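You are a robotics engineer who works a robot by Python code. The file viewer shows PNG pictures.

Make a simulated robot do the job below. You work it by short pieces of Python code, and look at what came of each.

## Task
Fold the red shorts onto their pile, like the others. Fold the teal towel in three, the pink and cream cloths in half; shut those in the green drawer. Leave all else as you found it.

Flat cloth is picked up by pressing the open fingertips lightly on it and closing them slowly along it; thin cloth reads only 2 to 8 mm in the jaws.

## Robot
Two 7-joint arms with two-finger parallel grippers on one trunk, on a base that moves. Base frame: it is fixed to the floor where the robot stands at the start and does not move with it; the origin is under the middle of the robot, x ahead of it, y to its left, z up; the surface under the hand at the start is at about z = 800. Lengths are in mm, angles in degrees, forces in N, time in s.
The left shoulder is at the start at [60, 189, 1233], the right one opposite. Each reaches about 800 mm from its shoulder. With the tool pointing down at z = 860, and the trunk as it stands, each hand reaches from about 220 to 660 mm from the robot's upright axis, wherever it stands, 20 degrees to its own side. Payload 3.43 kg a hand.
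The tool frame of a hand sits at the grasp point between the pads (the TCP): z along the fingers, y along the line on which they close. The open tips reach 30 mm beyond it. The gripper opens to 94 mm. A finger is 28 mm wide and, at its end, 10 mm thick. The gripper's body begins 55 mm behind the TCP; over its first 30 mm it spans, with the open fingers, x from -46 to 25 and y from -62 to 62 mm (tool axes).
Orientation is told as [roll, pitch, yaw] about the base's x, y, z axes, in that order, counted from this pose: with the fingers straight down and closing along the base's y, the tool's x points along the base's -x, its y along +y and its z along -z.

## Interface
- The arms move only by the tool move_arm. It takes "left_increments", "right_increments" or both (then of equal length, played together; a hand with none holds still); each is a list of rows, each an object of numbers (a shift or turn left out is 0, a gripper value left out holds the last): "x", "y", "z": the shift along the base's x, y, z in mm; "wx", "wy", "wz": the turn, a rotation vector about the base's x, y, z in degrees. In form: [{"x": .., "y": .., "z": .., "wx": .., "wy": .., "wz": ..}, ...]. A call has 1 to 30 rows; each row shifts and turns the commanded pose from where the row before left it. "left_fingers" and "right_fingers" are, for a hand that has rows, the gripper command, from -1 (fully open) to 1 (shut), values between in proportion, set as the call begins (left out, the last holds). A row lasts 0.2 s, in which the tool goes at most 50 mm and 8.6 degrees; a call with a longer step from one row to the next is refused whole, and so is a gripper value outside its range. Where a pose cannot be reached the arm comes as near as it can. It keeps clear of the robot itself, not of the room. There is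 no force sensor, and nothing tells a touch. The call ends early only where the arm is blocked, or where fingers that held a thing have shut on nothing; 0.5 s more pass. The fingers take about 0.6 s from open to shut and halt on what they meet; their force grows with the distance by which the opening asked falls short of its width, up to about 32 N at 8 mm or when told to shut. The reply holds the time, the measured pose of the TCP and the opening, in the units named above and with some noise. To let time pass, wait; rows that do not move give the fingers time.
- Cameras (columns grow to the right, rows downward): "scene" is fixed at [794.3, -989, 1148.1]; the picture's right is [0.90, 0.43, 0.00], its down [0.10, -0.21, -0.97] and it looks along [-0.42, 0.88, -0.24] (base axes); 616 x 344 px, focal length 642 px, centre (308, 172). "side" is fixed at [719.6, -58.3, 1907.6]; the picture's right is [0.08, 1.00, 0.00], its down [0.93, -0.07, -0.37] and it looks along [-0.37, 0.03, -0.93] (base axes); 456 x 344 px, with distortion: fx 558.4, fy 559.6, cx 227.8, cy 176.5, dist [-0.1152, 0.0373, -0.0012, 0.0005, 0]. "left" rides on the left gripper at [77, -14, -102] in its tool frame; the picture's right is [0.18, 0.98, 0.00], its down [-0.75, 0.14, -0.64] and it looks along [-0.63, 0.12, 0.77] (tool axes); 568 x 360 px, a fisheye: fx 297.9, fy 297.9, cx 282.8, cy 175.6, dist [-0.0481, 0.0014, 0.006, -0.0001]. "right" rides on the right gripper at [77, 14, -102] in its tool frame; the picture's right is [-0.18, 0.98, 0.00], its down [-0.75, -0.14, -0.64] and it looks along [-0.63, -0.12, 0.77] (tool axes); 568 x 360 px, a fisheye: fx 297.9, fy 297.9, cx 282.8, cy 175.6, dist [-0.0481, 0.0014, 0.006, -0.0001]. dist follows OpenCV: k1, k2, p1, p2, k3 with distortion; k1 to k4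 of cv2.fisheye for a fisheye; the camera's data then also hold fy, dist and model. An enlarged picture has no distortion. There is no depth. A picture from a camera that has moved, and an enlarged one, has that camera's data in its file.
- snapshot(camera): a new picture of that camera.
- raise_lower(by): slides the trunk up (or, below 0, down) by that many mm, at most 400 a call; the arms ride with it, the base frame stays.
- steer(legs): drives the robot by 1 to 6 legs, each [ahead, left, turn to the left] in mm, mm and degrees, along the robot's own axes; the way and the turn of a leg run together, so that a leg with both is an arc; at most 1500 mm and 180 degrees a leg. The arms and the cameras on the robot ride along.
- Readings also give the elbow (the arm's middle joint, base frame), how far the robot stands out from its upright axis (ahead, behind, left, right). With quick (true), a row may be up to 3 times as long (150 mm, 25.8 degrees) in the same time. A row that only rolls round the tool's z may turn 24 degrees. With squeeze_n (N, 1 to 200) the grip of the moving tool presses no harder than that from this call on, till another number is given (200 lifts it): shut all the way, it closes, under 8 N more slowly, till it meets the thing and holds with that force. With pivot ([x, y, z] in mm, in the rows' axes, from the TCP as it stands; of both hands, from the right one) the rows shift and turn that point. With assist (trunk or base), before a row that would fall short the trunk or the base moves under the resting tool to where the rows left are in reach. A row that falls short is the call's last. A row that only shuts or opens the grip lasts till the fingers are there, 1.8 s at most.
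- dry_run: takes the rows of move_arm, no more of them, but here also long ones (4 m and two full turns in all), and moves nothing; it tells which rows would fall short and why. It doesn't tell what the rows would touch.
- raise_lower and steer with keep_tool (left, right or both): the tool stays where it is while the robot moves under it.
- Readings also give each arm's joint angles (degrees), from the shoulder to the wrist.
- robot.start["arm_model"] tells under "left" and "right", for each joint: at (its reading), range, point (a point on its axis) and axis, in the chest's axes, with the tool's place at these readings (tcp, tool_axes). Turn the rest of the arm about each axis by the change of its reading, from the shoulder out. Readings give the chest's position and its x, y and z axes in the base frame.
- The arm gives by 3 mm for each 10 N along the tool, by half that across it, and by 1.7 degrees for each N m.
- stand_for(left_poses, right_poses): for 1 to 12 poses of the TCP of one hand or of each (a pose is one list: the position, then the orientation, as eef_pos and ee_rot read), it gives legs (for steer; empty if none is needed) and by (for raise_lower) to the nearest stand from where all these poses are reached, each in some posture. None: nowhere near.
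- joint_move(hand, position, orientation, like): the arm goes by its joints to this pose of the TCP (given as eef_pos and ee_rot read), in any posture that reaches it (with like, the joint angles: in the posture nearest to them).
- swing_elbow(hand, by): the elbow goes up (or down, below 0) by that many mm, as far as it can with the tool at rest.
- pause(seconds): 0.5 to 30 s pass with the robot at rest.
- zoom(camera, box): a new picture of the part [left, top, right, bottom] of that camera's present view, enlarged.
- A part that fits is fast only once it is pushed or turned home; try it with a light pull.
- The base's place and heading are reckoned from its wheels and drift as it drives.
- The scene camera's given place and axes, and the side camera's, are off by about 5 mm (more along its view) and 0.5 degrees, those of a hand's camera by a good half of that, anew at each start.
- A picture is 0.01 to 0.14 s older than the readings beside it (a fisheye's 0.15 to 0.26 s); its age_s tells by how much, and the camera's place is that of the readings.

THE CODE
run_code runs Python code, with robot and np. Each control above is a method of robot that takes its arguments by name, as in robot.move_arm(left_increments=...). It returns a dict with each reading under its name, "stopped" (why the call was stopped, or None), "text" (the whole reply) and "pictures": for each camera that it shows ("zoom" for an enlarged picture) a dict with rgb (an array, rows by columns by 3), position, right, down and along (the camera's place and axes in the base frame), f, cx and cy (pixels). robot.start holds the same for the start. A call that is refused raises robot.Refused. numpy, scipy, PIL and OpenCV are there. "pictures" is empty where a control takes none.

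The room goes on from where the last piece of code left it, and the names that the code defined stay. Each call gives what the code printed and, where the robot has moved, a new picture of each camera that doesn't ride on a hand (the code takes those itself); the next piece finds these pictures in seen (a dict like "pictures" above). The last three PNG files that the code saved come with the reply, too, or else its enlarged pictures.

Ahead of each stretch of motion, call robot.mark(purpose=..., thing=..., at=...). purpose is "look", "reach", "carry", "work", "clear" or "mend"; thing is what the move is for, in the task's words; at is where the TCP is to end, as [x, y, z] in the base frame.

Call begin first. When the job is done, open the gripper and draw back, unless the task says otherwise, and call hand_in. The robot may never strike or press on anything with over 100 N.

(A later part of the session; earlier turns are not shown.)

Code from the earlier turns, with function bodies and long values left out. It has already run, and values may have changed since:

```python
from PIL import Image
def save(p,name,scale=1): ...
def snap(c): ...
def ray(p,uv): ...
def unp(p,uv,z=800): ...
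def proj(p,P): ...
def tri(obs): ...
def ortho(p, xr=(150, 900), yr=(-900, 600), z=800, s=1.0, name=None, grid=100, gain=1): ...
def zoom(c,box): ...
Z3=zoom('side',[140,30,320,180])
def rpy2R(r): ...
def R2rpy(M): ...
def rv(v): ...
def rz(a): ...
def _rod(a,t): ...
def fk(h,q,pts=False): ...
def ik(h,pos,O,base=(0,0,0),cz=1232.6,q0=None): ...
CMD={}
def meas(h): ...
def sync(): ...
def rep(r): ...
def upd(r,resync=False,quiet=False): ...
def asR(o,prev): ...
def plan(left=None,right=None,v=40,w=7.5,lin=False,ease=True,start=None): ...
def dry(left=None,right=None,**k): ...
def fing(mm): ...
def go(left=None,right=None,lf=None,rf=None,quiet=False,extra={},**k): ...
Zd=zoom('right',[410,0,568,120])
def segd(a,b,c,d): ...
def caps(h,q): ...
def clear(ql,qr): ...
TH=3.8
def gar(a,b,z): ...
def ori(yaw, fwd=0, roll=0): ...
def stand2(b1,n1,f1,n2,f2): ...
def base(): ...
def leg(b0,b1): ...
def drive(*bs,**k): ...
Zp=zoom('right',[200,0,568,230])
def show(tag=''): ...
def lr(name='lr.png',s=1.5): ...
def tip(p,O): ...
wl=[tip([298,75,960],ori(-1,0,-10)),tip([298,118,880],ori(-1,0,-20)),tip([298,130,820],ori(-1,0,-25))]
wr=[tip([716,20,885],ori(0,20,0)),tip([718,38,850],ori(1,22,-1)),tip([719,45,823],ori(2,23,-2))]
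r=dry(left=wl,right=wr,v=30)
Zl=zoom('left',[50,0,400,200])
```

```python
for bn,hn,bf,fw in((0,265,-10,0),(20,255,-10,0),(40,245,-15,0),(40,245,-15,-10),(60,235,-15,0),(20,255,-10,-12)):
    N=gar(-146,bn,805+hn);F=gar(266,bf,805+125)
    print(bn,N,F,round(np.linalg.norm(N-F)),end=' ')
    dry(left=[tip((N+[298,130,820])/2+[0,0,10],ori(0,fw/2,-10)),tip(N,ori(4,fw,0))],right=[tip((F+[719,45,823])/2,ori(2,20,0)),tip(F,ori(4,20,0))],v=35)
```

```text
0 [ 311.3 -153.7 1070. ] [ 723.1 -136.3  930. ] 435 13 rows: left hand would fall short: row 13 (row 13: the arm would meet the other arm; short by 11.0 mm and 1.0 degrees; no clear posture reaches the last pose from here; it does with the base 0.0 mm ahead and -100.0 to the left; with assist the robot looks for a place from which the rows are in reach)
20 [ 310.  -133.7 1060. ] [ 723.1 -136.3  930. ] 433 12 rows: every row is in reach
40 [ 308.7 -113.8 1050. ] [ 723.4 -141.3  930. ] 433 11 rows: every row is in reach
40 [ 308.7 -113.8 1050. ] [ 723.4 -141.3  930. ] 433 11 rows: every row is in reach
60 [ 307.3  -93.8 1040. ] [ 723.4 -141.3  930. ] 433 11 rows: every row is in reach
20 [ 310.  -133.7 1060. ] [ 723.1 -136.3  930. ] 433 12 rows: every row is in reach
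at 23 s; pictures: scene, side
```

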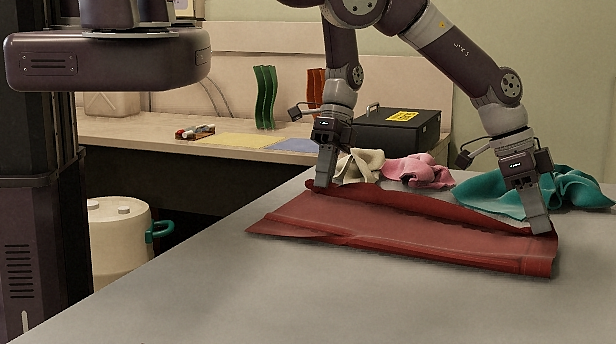

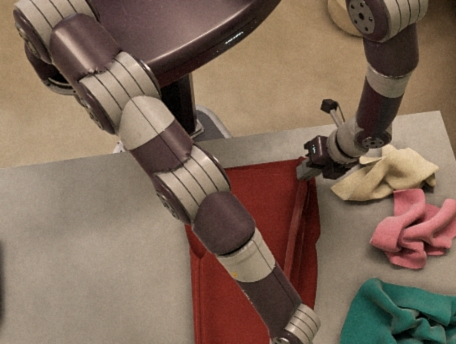

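```python
N=gar(-143,18,805+258);F=gar(266,-15,805+138)
wl=[tip(gar(-146,150,805+165),ori(0,0,-10)),tip(N,ori(4,0,0))];wr=[tip(gar(266,85,805+100),ori(2,20,0)),tip(F,ori(4,18,0))]
r=dry(left=wl,right=wr,v=30)
if 'every row' in r['text']:
    robot.mark(purpose='mend',thing='red shorts',at=wr[-1][0].tolist())
    go(left=wl,right=wr,v=30)
    L7,R7=lr()
    save(zoom('scene',[200,100,600,330]),'c.png',2)
```

```text
14 rows: every row is in reach
t 27.2 stop None base [33.8, -141.0, 29.9] cz 1232.1
  left [312.9, -137.3, 1092.9] [0.0, 0.1, 4.1] open 3.9 q [-60.7, 25.9, 5.0, 112.0, 0.0, 37.1, 35.1]
  right [714.0, -143.5, 971.5] [0.1, -17.7, 3.9] open 4.8 q [14.6, 54.7, 11.8, 74.2, -9.0, 22.0, 18.9]
at 29 s; pictures: scene, side, lr.png, c.png
```

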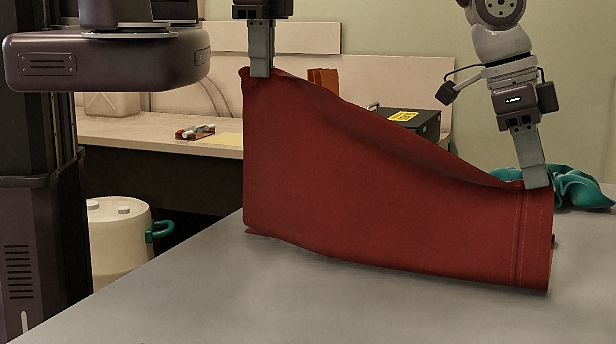

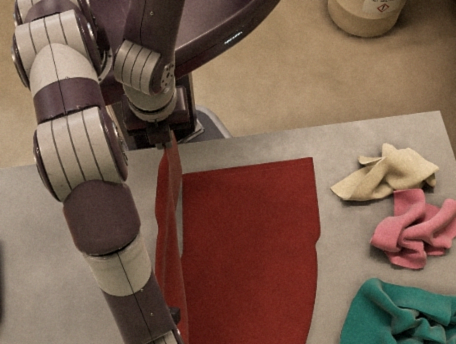

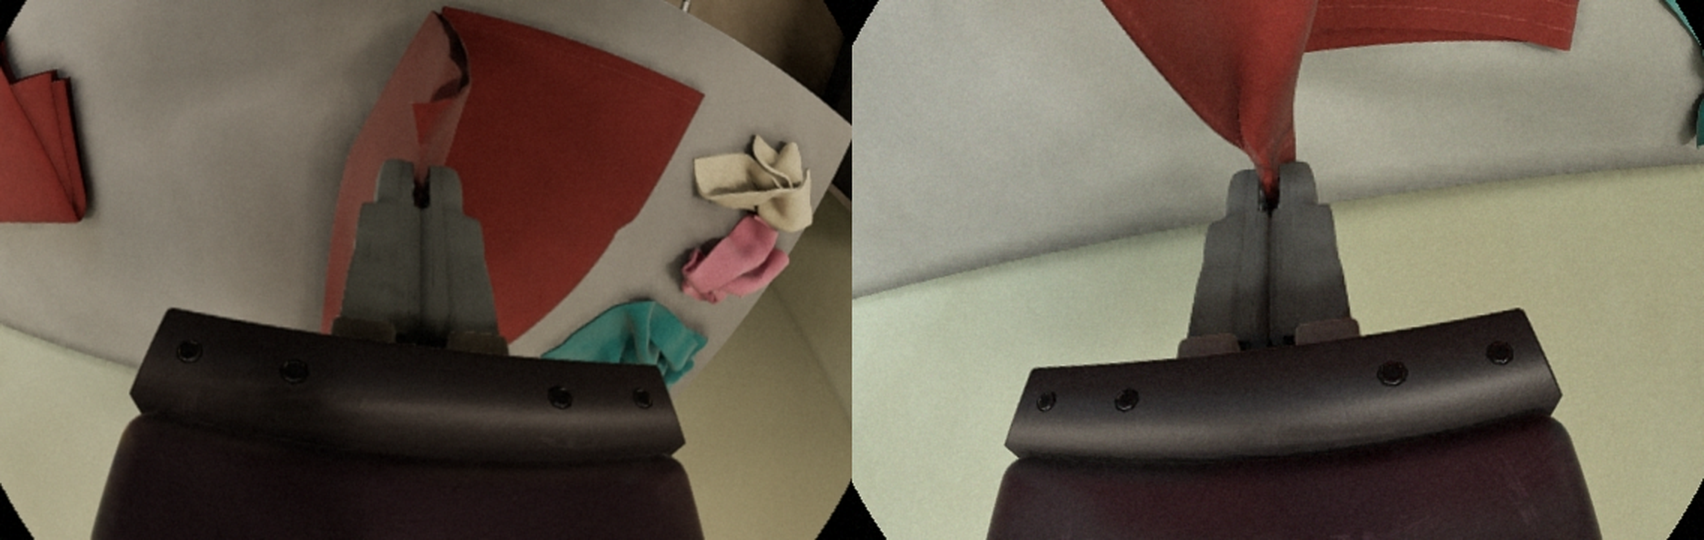

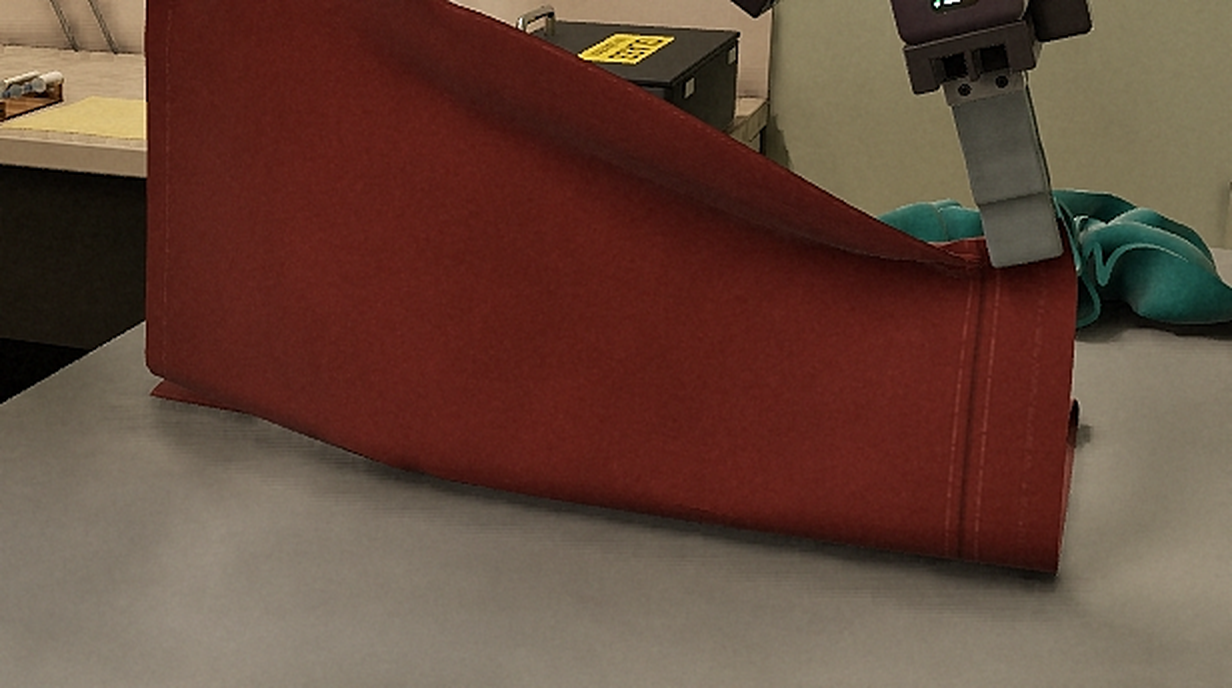

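```python
wl=[tip(gar(-144,42,805+224),ori(3,0,-3)),tip(gar(-146,150,805+115),ori(1,0,-18)),tip(gar(-147,235,805+42),ori(0,0,-28)),tip([294,128,821],ori(-1,0,-30))]
wr=[tip(gar(266,5,805+122),ori(4,18,0)),tip(gar(266,75,805+70),ori(3,20,-2)),tip(gar(266,132,805+34),ori(2,22,-3)),tip([719,43,823],ori(2,23,-3))]
r=dry(left=wl,right=wr,v=28)
if 'every row' in r['text']:
    robot.mark(purpose='work',thing='red shorts',at=wr[-1][0].tolist())
    go(left=wl,right=wr,v=28)
    L7,R7=lr()
    save(zoom('scene',[220,150,600,330]),'c.png',2)
    Zl=zoom('left',[50,0,400,200]);a=ortho(Zl,xr=(200,560),yr=(-200,240),z=810,s=2.4,grid=50,name='o.png',gain=1.3)
```

```text
15 rows: every row is in reach
t 32.9 stop None base [33.8, -141.0, 29.9] cz 1232.2
  left [292.4, 142.7, 847.0] [-29.9, -0.4, -0.9] open 3.9 q [2.7, 50.6, 43.1, 77.7, 47.0, 35.1, -78.4]
  right [705.9, 43.9, 850.9] [-3.1, -22.8, 3.3] open 4.8 q [-6.3, 93.5, -0.9, 35.5, -25.3, 36.6, 51.7]
at 34 s; pictures: scene, side, lr.png, c.png, o.png
```

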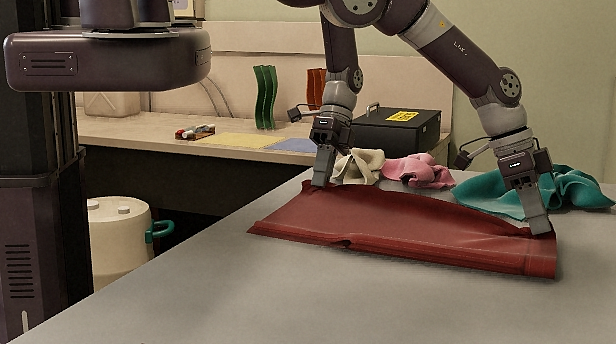

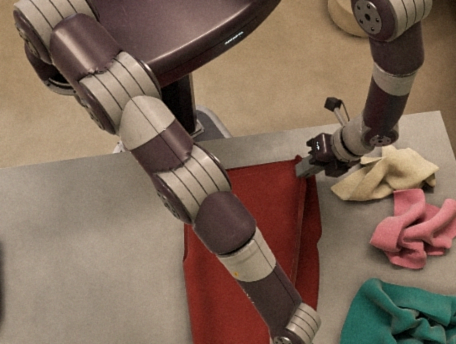

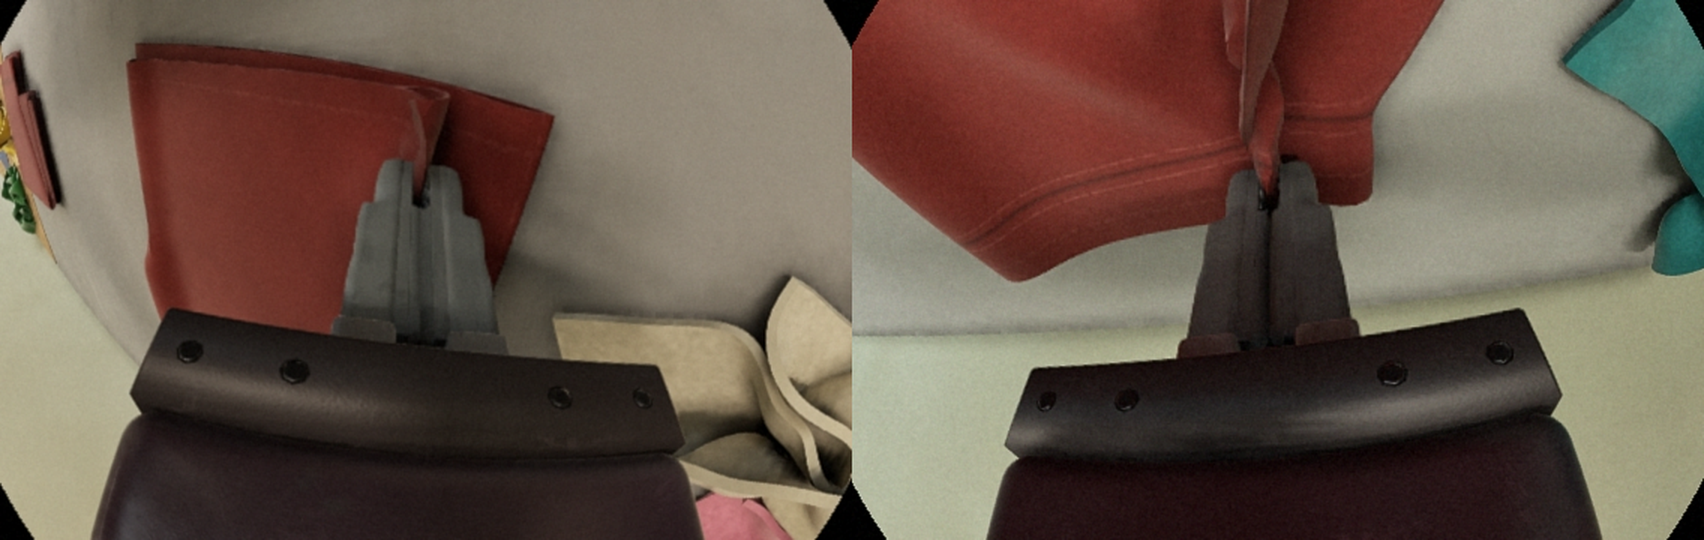

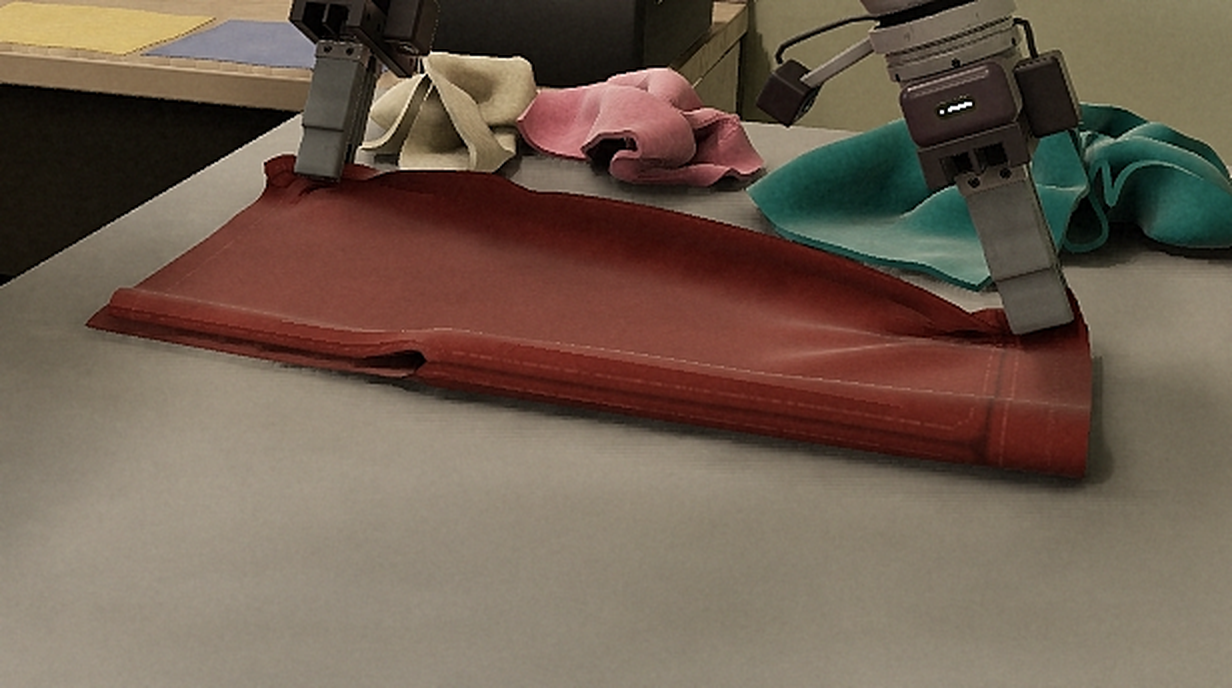

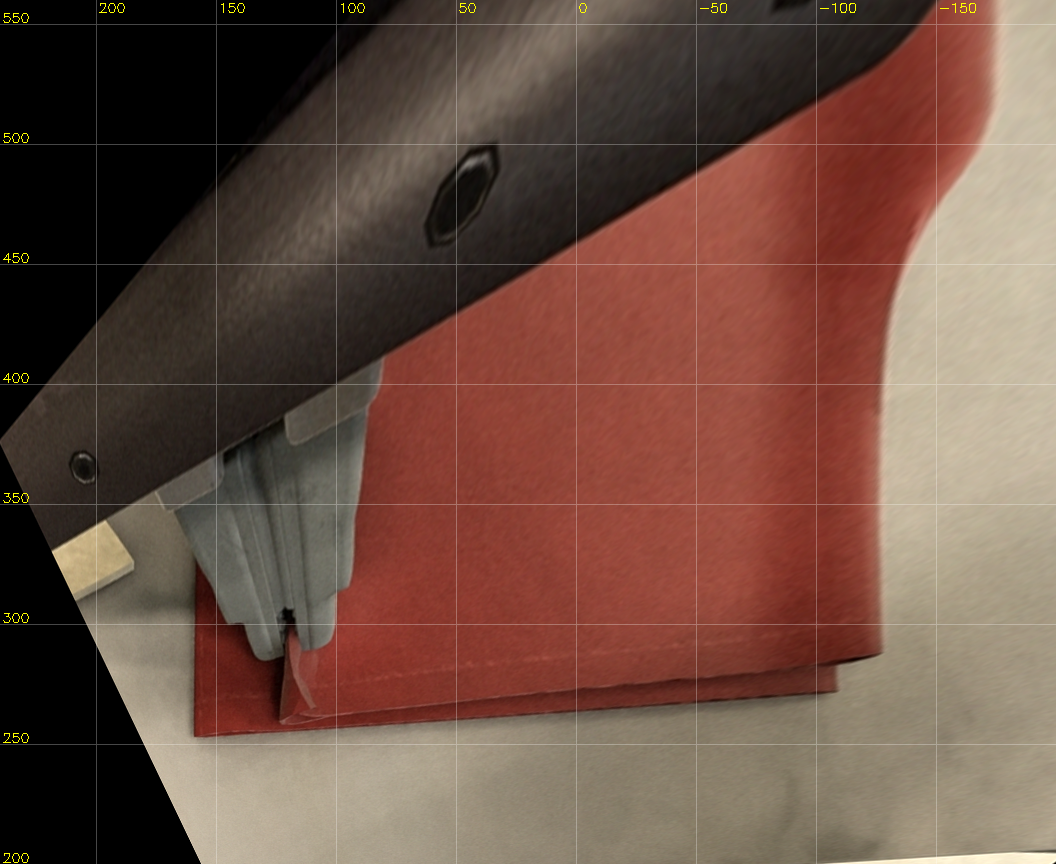

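```python
robot.mark(purpose='clear',thing='red shorts',at=[690,50,930])
go(left=[(None,None)],right=[(None,None)],lf=30,rf=30,quiet=True)
wl=[tip([294,150,836],ori(-1,0,-28)),tip([310,170,875],ori(0,0,-18)),tip([380,150,915],ori(15,0,0))]
wr=[tip([716,58,836],ori(2,24,0)),tip([706,66,865],ori(2,24,0)),tip([660,-20,905],ori(0,15,0))]
r=dry(left=wl,right=wr,v=28)
go(left=wl,right=wr,v=28)
L7,R7=lr()
save(zoom('scene',[220,150,600,330]),'c.png',2)
```

```text
8 rows: every row is in reach
t 37.1 stop None base [33.8, -140.9, 29.9] cz 1232.1
  left [380.0, 149.4, 945.1] [0.1, 0.2, 15.2] open 29.7 q [-16.1, 39.9, 25.8, 91.6, -0.3, 22.7, 1.9]
  right [651.2, -21.4, 934.7] [-0.1, -15.0, 0.3] open 29.7 q [-1.4, 58.7, 13.1, 71.6, -18.8, 24.7, 47.1]
at 37 s; pictures: scene, side, lr.png, c.png
```

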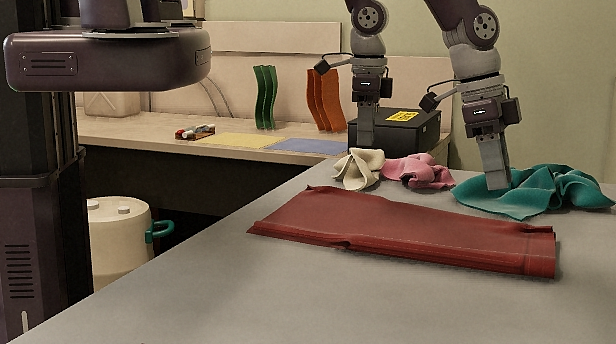

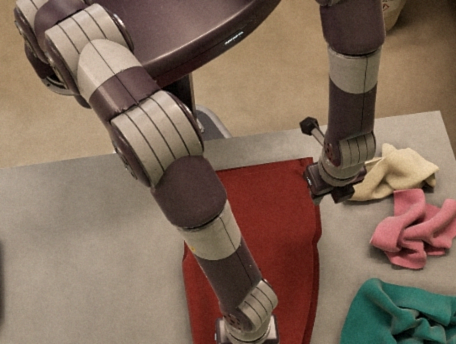

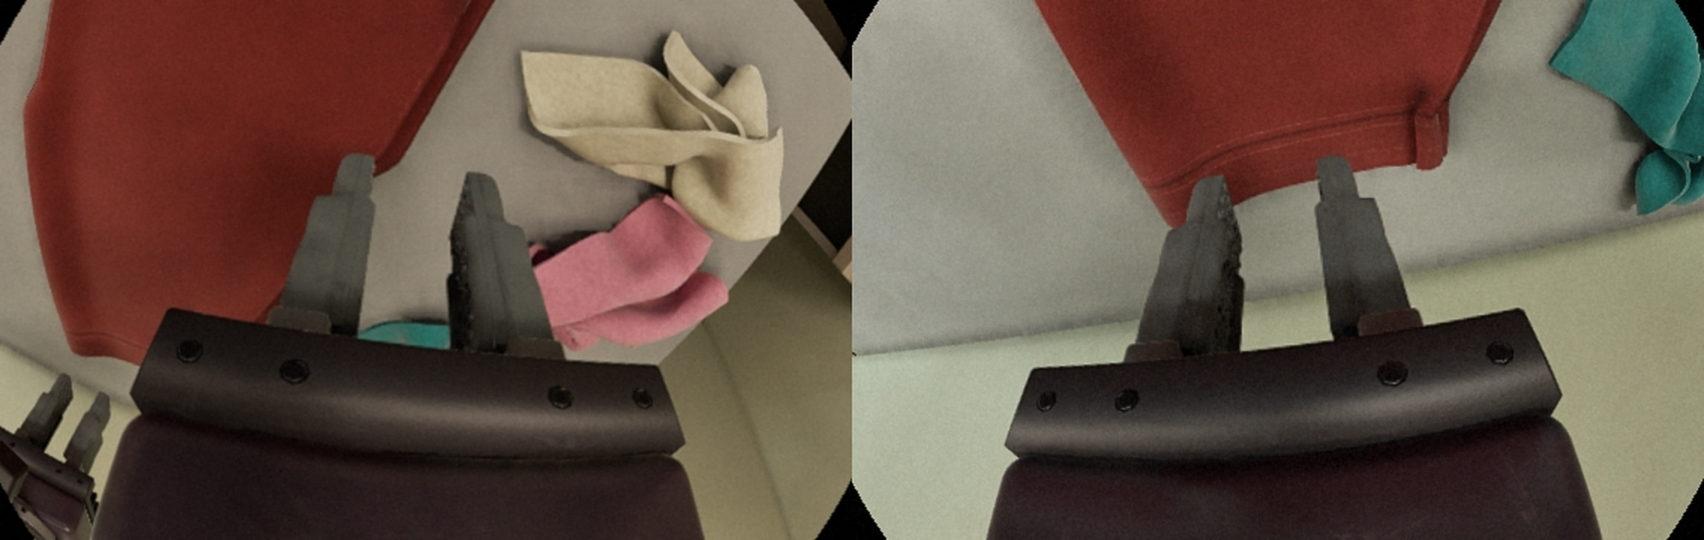

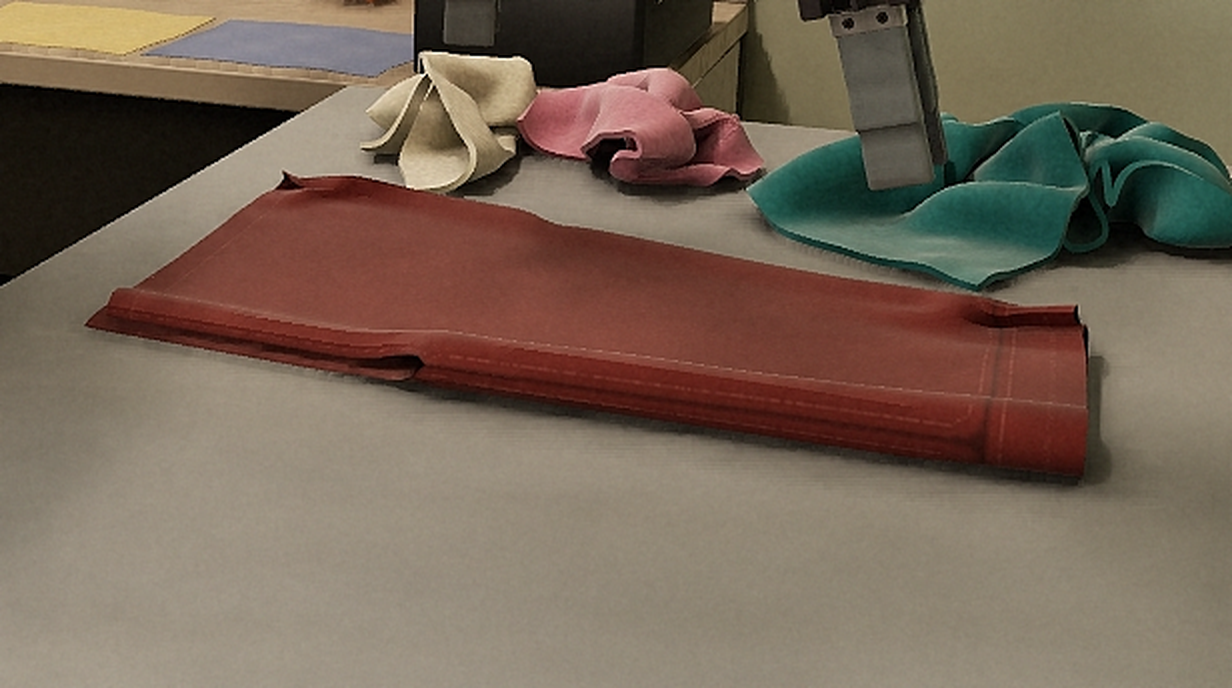

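```python
def onplane(p,uv,P0,n):
    d=ray(p,uv);o=np.asarray(p['position']);t=((np.array(P0)-o)@n)/(d@n);return o+t[:,None]*d
nT=rz(TH)@[1,0,0]
print('table edge',unp(Zd,[[180/2,1134/2],[700/2,890/2],[1130/2,715/2]],800))
for off in (0,10):
    print(off,onplane(Zd,[[247/2,997/2],[783/2,757/2],[822/2,763/2],[1130/2,545/2]],[192+off,0,0],nT))
print('pile',unp(Zp,[[117/2,450/2],[620/2,525/2],[100/2,1040/2]],829),unp(Zp,[[722/2,757/2]],822))
ortho(Zp,xr=(250,700),yr=(-900,-450),z=829,s=2,grid=50,name='o.png')
for bx in(140,160):
  b=(bx,-25,4)
  ql,el=ik('left',*tip([722,46,803],rv([0,11,0])@ori(-86)),b);qr,er=ik('right',*tip([732,-85,803],rv([0,11,0])@ori(94)),b);print(bx,ql,el,qr,er,clear(ql,qr))
```

```text
table edge [[ 206.7 -351.3  800. ]
 [ 190.8 -160.6  800. ]
 [ 190.5  -48.7  800. ]]
0 [[ 209.  -255.7  662.2]
 [ 194.   -30.1  694.7]
 [ 194.8  -41.7  719.8]
 [ 183.1  134.7  651.4]]
10 [[ 218.3 -244.7  636.9]
 [ 202.3   -4.8  671.5]
 [ 203.1  -17.1  698.2]
 [ 190.7  170.4  625.5]]
pile [[ 355.8 -828.1  829. ]
 [ 324.7 -646.5  829. ]
 [ 616.7 -776.7  829. ]] [ 373.1 -536.   822. ]
140 [-16.   98.3 -12.3  44.4   2.7  53.  -75.6] 31.338486700767923 [ -8.5  97.2 -12.3  47.3   2.9  53.  -83.2] 23.2072172407242 (np.float64(30.44675736891182), np.float64(188.11384565468455))
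160 [-16.4  96.9 -12.3  48.1   2.9  53.  -75.4] 21.204762945564166 [ -8.9  95.9 -12.3  51.    3.   53.  -83. ] 13.348632918434296 (np.float64(27.356516849115906), np.float64(189.7389507583478))
at 37 s; pictures: o.png
```

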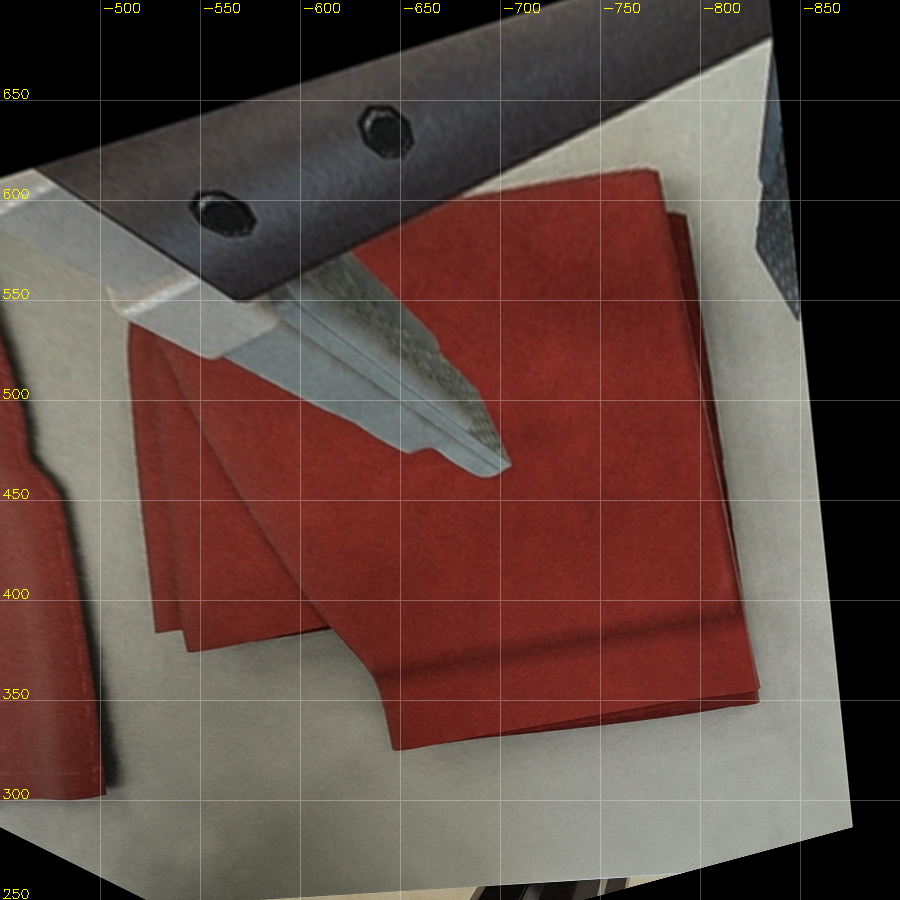

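```python
for b in((170,-50,0),(180,-40,2),(185,-50,0)):
 for cz in(1232,1270):
  for ll,lr_ in((10,8),(8,6)):
    ql,el=ik('left',*tip([722,46,804],rv([0,ll,0])@ori(-86)),b,cz);qr,er=ik('right',*tip([734,-85,804],rv([0,lr_,0])@ori(94)),b,cz);print(b,cz,ll,lr_,round(el,1),round(er,1),ql[[3,5]],qr[[3,5]],np.round(clear(ql,qr)))
```

```text
(170, -50, 0) 1232 10 8 3.8 9.8 [53.6 53. ] [47.9 53. ] [ 24. 191.]
(170, -50, 0) 1232 8 6 0.0 3.5 [47.8 51.7] [47.2 53. ] [ 22. 189.]
(170, -50, 0) 1270 10 8 6.6 13.4 [45.8 53. ] [39.9 53. ] [ 25. 177.]
(170, -50, 0) 1270 8 6 0.2 7.3 [45. 53.] [39. 53.] [ 23. 176.]
(180, -40, 2) 1232 10 8 3.2 0.1 [53.7 53. ] [51.6 53. ] [ 22. 201.]
(180, -40, 2) 1232 8 6 0.0 0.0 [47.9 51.4] [48.3 49.1] [ 21. 201.]
(180, -40, 2) 1270 10 8 6.0 3.2 [46. 53.] [43.7 53. ] [ 23. 187.]
(180, -40, 2) 1270 8 6 0.0 0.0 [41. 53.] [40.1 50.8] [ 21. 187.]
(185, -50, 0) 1232 10 8 0.0 2.5 [50.8 51.4] [50.7 53. ] [ 22. 192.]
(185, -50, 0) 1232 8 6 0.0 0.0 [53.5 47.1] [46.1 50.7] [ 21. 191.]
(185, -50, 0) 1270 10 8 0.0 5.7 [42.5 52.9] [42.7 53. ] [ 22. 177.]
(185, -50, 0) 1270 8 6 0.0 0.0 [46.5 48. ] [37.4 53. ] [ 21. 175.]
at 37 s; pictures: none, as the robot has not moved
```

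```python
print(tri([(Zd,(108/2,573/2)),(Z3,(258/2,493/2))]),tri([(Zd,(416/2,373/2)),(Z3,(620/2,467/2))]))
print('handle on y=-20 plane',onplane(Zd,[[810/2,650/2]],[0,-15,0],np.array([0,1.,0])),onplane(Zd,[[810/2,650/2]],[0,-35,0],np.array([0,1.,0])))
save(Zl,'z1.png',2)
print(unp(Zl,[[340,10],[500,5]],680))
```

```text
(array([ -88.1, -134.8,  234.4]), [6.440173726708349, 6.4401737267082755]) (array([-90.7, 129.6, 230.6]), [5.650245367627471, 5.650245367627484])
handle on y=-20 plane [[157.3 -15.  680.7]] [[152.7 -35.  699. ]]
[[147.4 -39.  680. ]
 [142.   73.  680. ]]
at 37 s; pictures: z1.png
```

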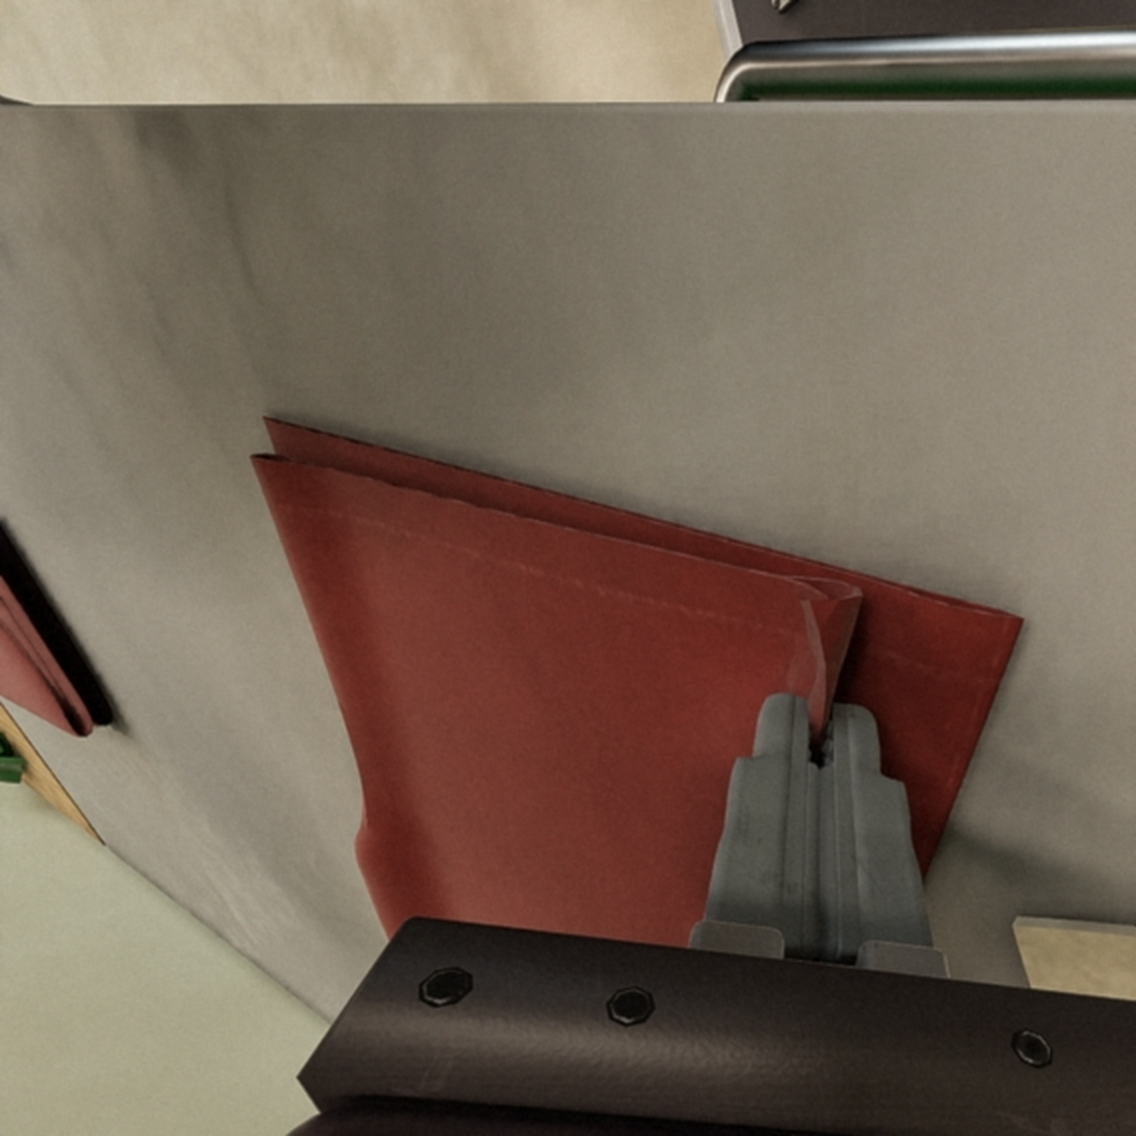

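```python
robot.mark(purpose='reach',thing='red shorts',at=[730,-85,834])
drive((180,-40,2))
OL=rv([0,8,0])@ori(-86);OR=rv([0,6,0])@ori(94)
wl=[tip([715,48,850],OL)];wr=[tip([728,-86,856],OR)]
r=dry(left=wl+[tip([720,48,803],OL)],right=wr+[tip([730,-86,803],OR)])
```

```text
legs [[170.0, 57.4, -27.9]]
t 39.4 stop None base [180.3, -41.6, 2.0] cz 1232.0
  left [616.9, 52.4, 945.0] [0.1, 0.2, -12.7] open 29.7 q [-16.1, 39.9, 25.8, 91.6, -0.2, 22.7, 1.8]
  right [776.8, -225.4, 934.0] [-0.2, -14.9, -27.6] open 29.7 q [-1.4, 58.9, 13.1, 71.4, -18.7, 24.8, 47.0]
19 rows: every row is in reach
at 39 s; pictures: scene, side
```

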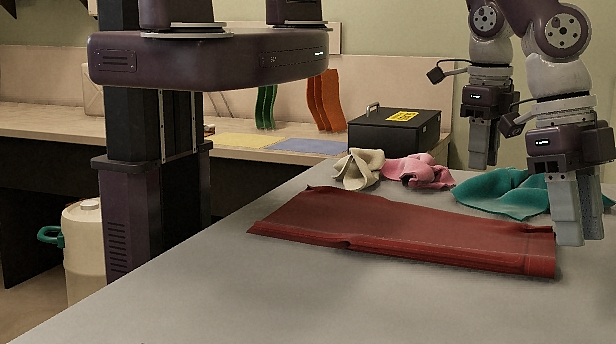

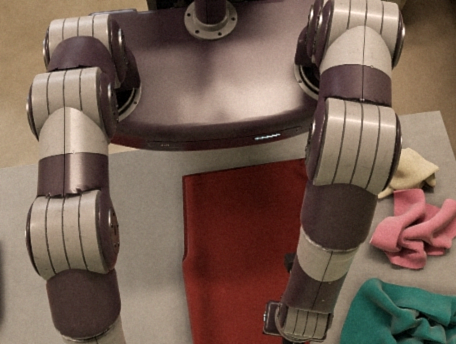

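```python
go(left=wl,right=wr,lf=62,rf=62)
L8,R8=lr()
Zl=zoom('left',[150,30,420,260]);Zr=zoom('right',[150,30,420,260])
a=ortho(Zl,xr=(660,820),yr=(-140,110),z=810,s=3,grid=20,gain=1.2);b=ortho(Zr,xr=(660,820),yr=(-140,110),z=810,s=3,grid=20,gain=1.2)
Image.fromarray(np.hstack([a,b])).save('o.png')
save(zoom('scene',[470,180,616,300]),'c.png',1.6)
```

```text
t 43.8 stop None base [180.2, -41.6, 2.0] cz 1232.0
  left [718.2, 47.5, 880.7] [-8.1, 0.5, -85.9] open 61.9 q [-13.1, 73.9, 10.2, 52.5, 2.1, 51.2, -76.1]
  right [730.9, -85.8, 886.5] [6.3, -0.3, 94.0] open 61.9 q [-13.8, 75.6, 5.2, 55.3, 2.0, 49.9, -79.9]
at 44 s; pictures: scene, side, lr.png, o.png, c.png
```

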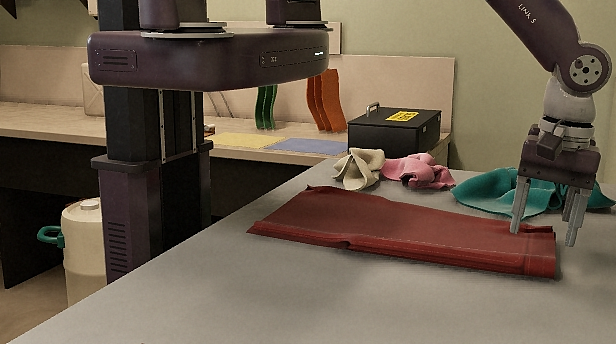

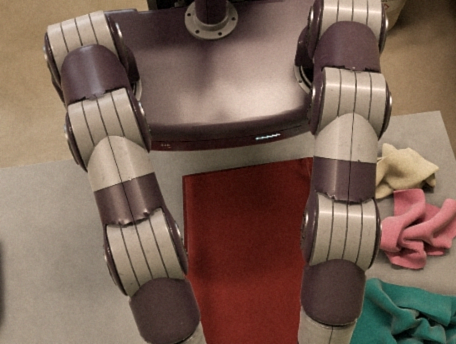

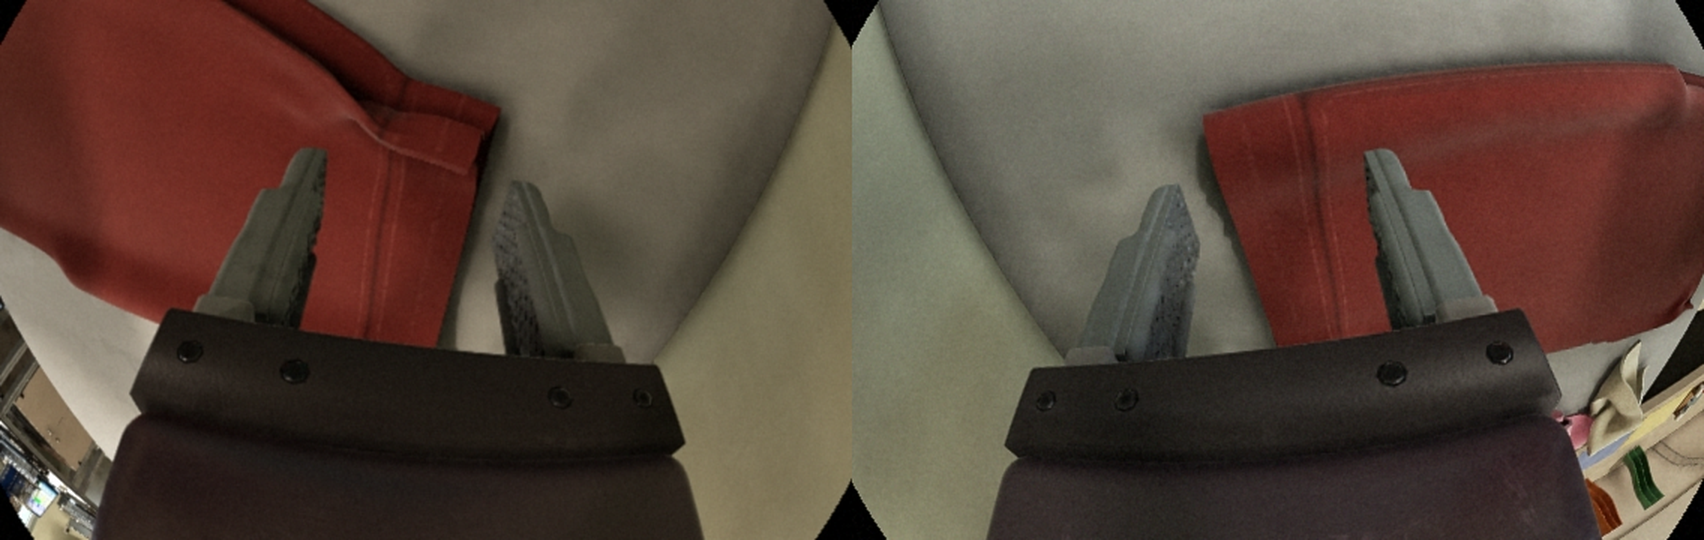

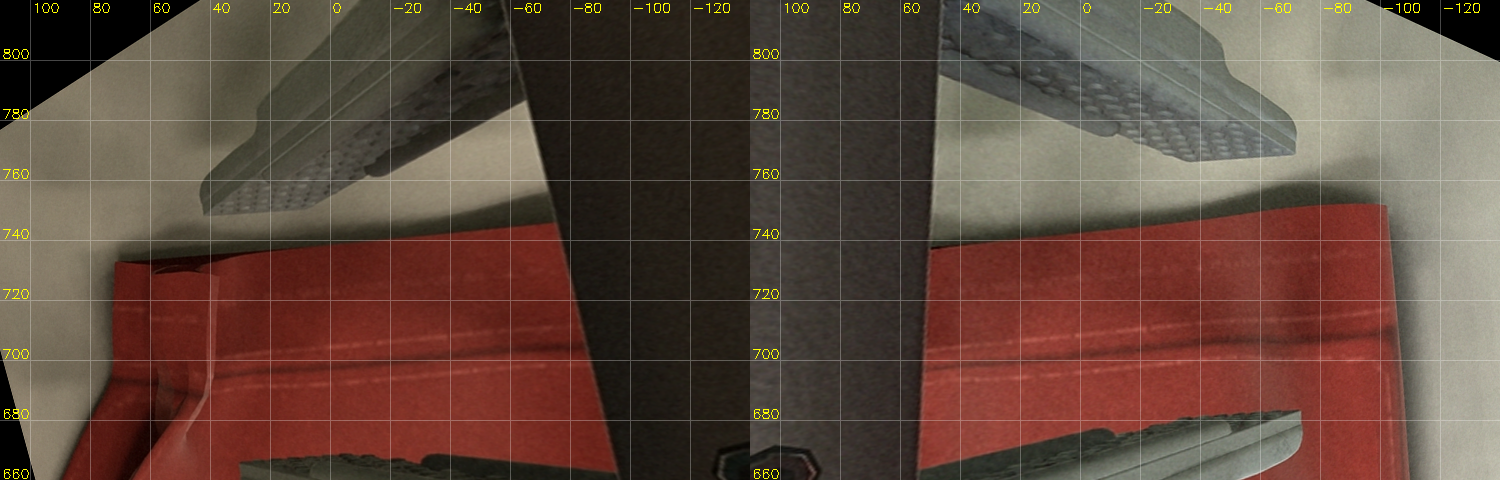

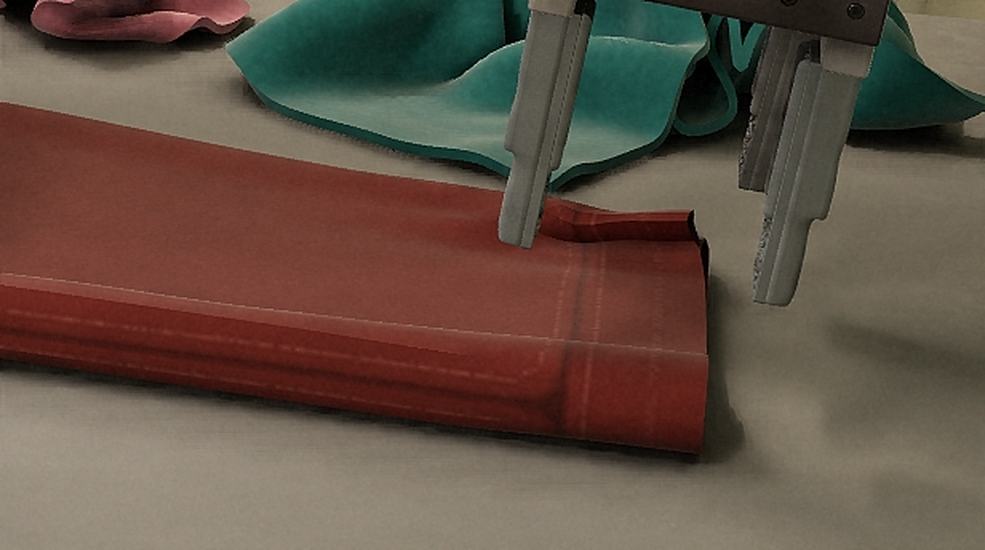

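```python
wl=[tip([712,48,830],OL),tip([712,48,805],OL)];wr=[tip([730,-83,835],OR),tip([730,-83,805],OR)]
go(left=wl,right=wr,v=15,lf=54,rf=54,quiet=True);show()
save(zoom('scene',[470,180,616,300]),'c.png',1.6);L8,R8=lr()
```

```text
l: cmd [716.2  48.  834.7] meas [715.4, 47.4, 837.1] rot [-8.1, 0.5, -85.9] op 53.8 | r: cmd [733.1 -83.  834.8] meas [733.2, -82.6, 836.6] rot [6.2, -0.4, 94.0] op 53.8 |
at 45 s; pictures: scene, side, c.png, lr.png
```

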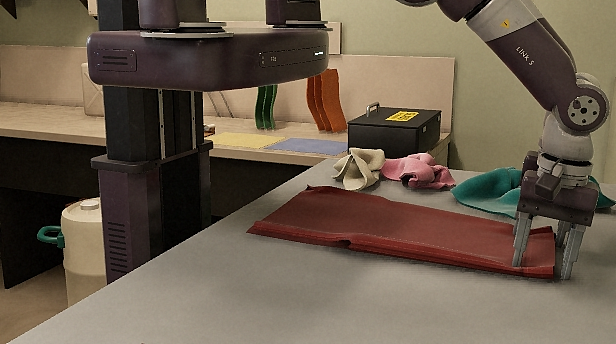

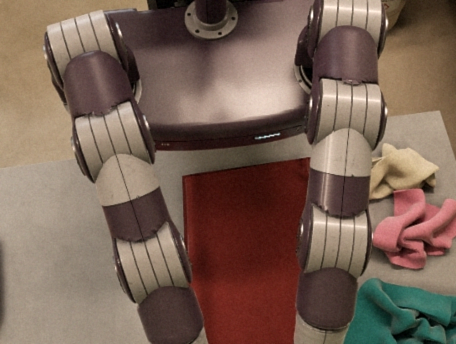

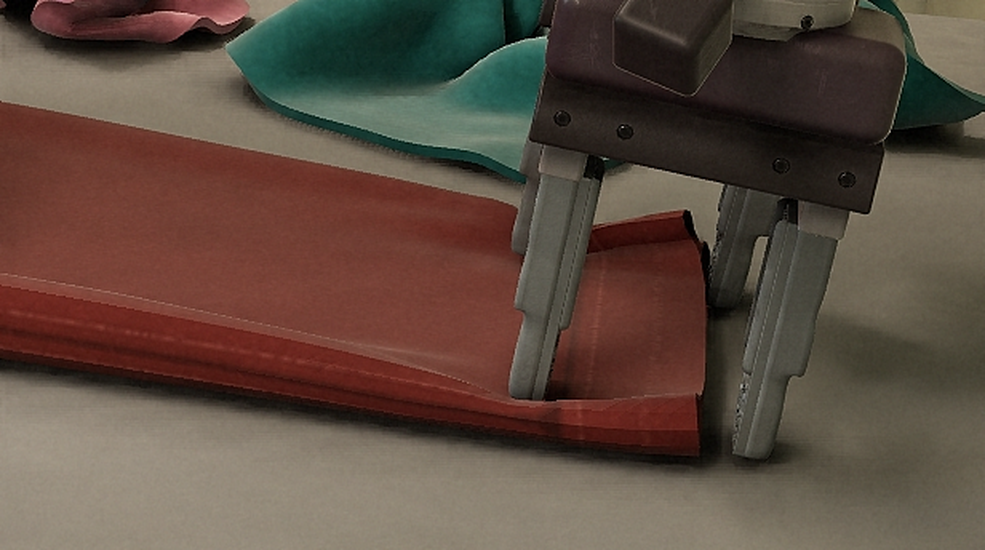

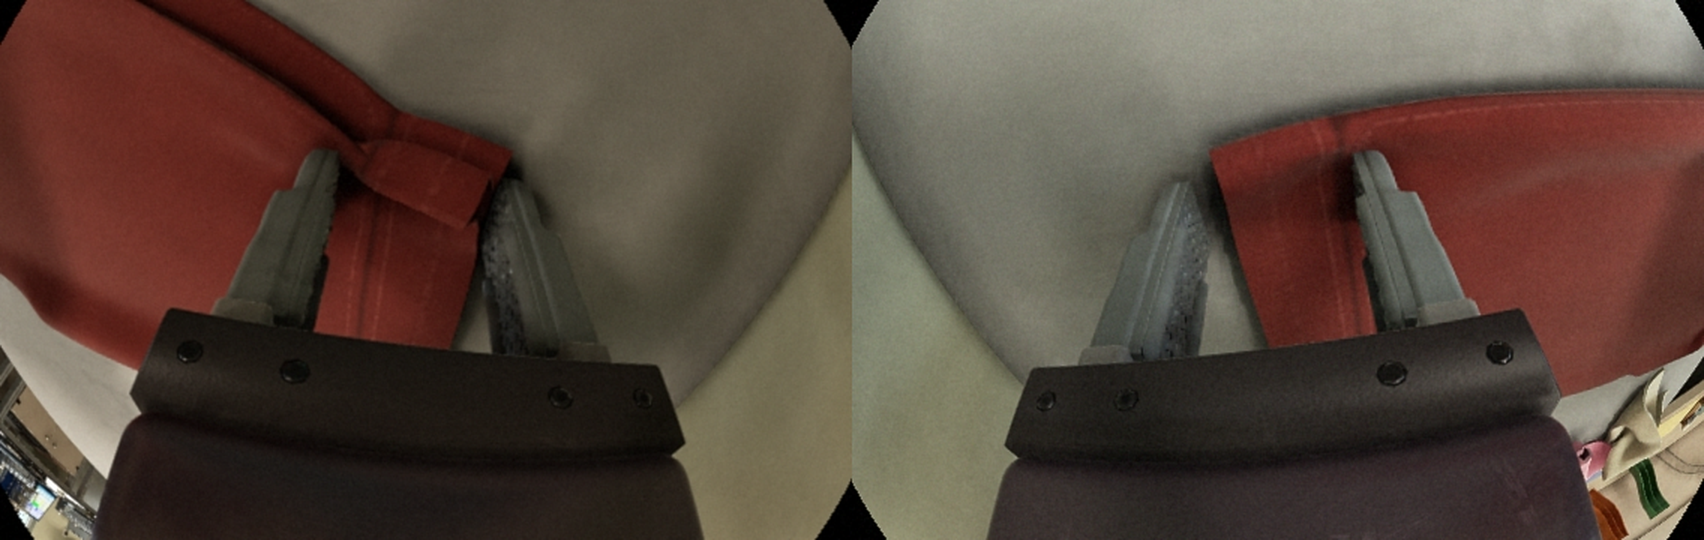

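```python
def rel(h,d): return (CMD[h][0]+np.array(d,float),None)
robot.mark(purpose='work',thing='red shorts',at=[720,-83,833])
go(left=[rel('left',[0,0,-1.5])],right=[rel('right',[0,0,-2.5])],quiet=True);show()
go(left=[rel('left',[-16,-1,0])],right=[rel('right',[-16,-1,0])],v=4,ease=False,lf=0,rf=0,extra=dict(squeeze_n=20),quiet=True);show()
save(zoom('scene',[470,180,616,300]),'c.png',1.6);L8,R8=lr()
```

```text
l: cmd [716.2  48.  833.2] meas [715.6, 47.5, 836.9] rot [-8.0, 0.4, -85.9] op 53.5 | r: cmd [733.1 -83.  832.3] meas [733.4, -82.8, 835.3] rot [6.1, -0.4, 94.0] op 53.8 |
 l: cmd [700.2  47.  833.2] meas [698.6, 46.3, 836.8] rot [-8.3, 0.2, -85.7] op 12.3 | r: cmd [717.1 -84.  832.3] meas [716.6, -83.3, 836.0] rot [6.2, -0.7, 94.0] op 8.1 |
at 48 s; pictures: scene, side, c.png, lr.png
```

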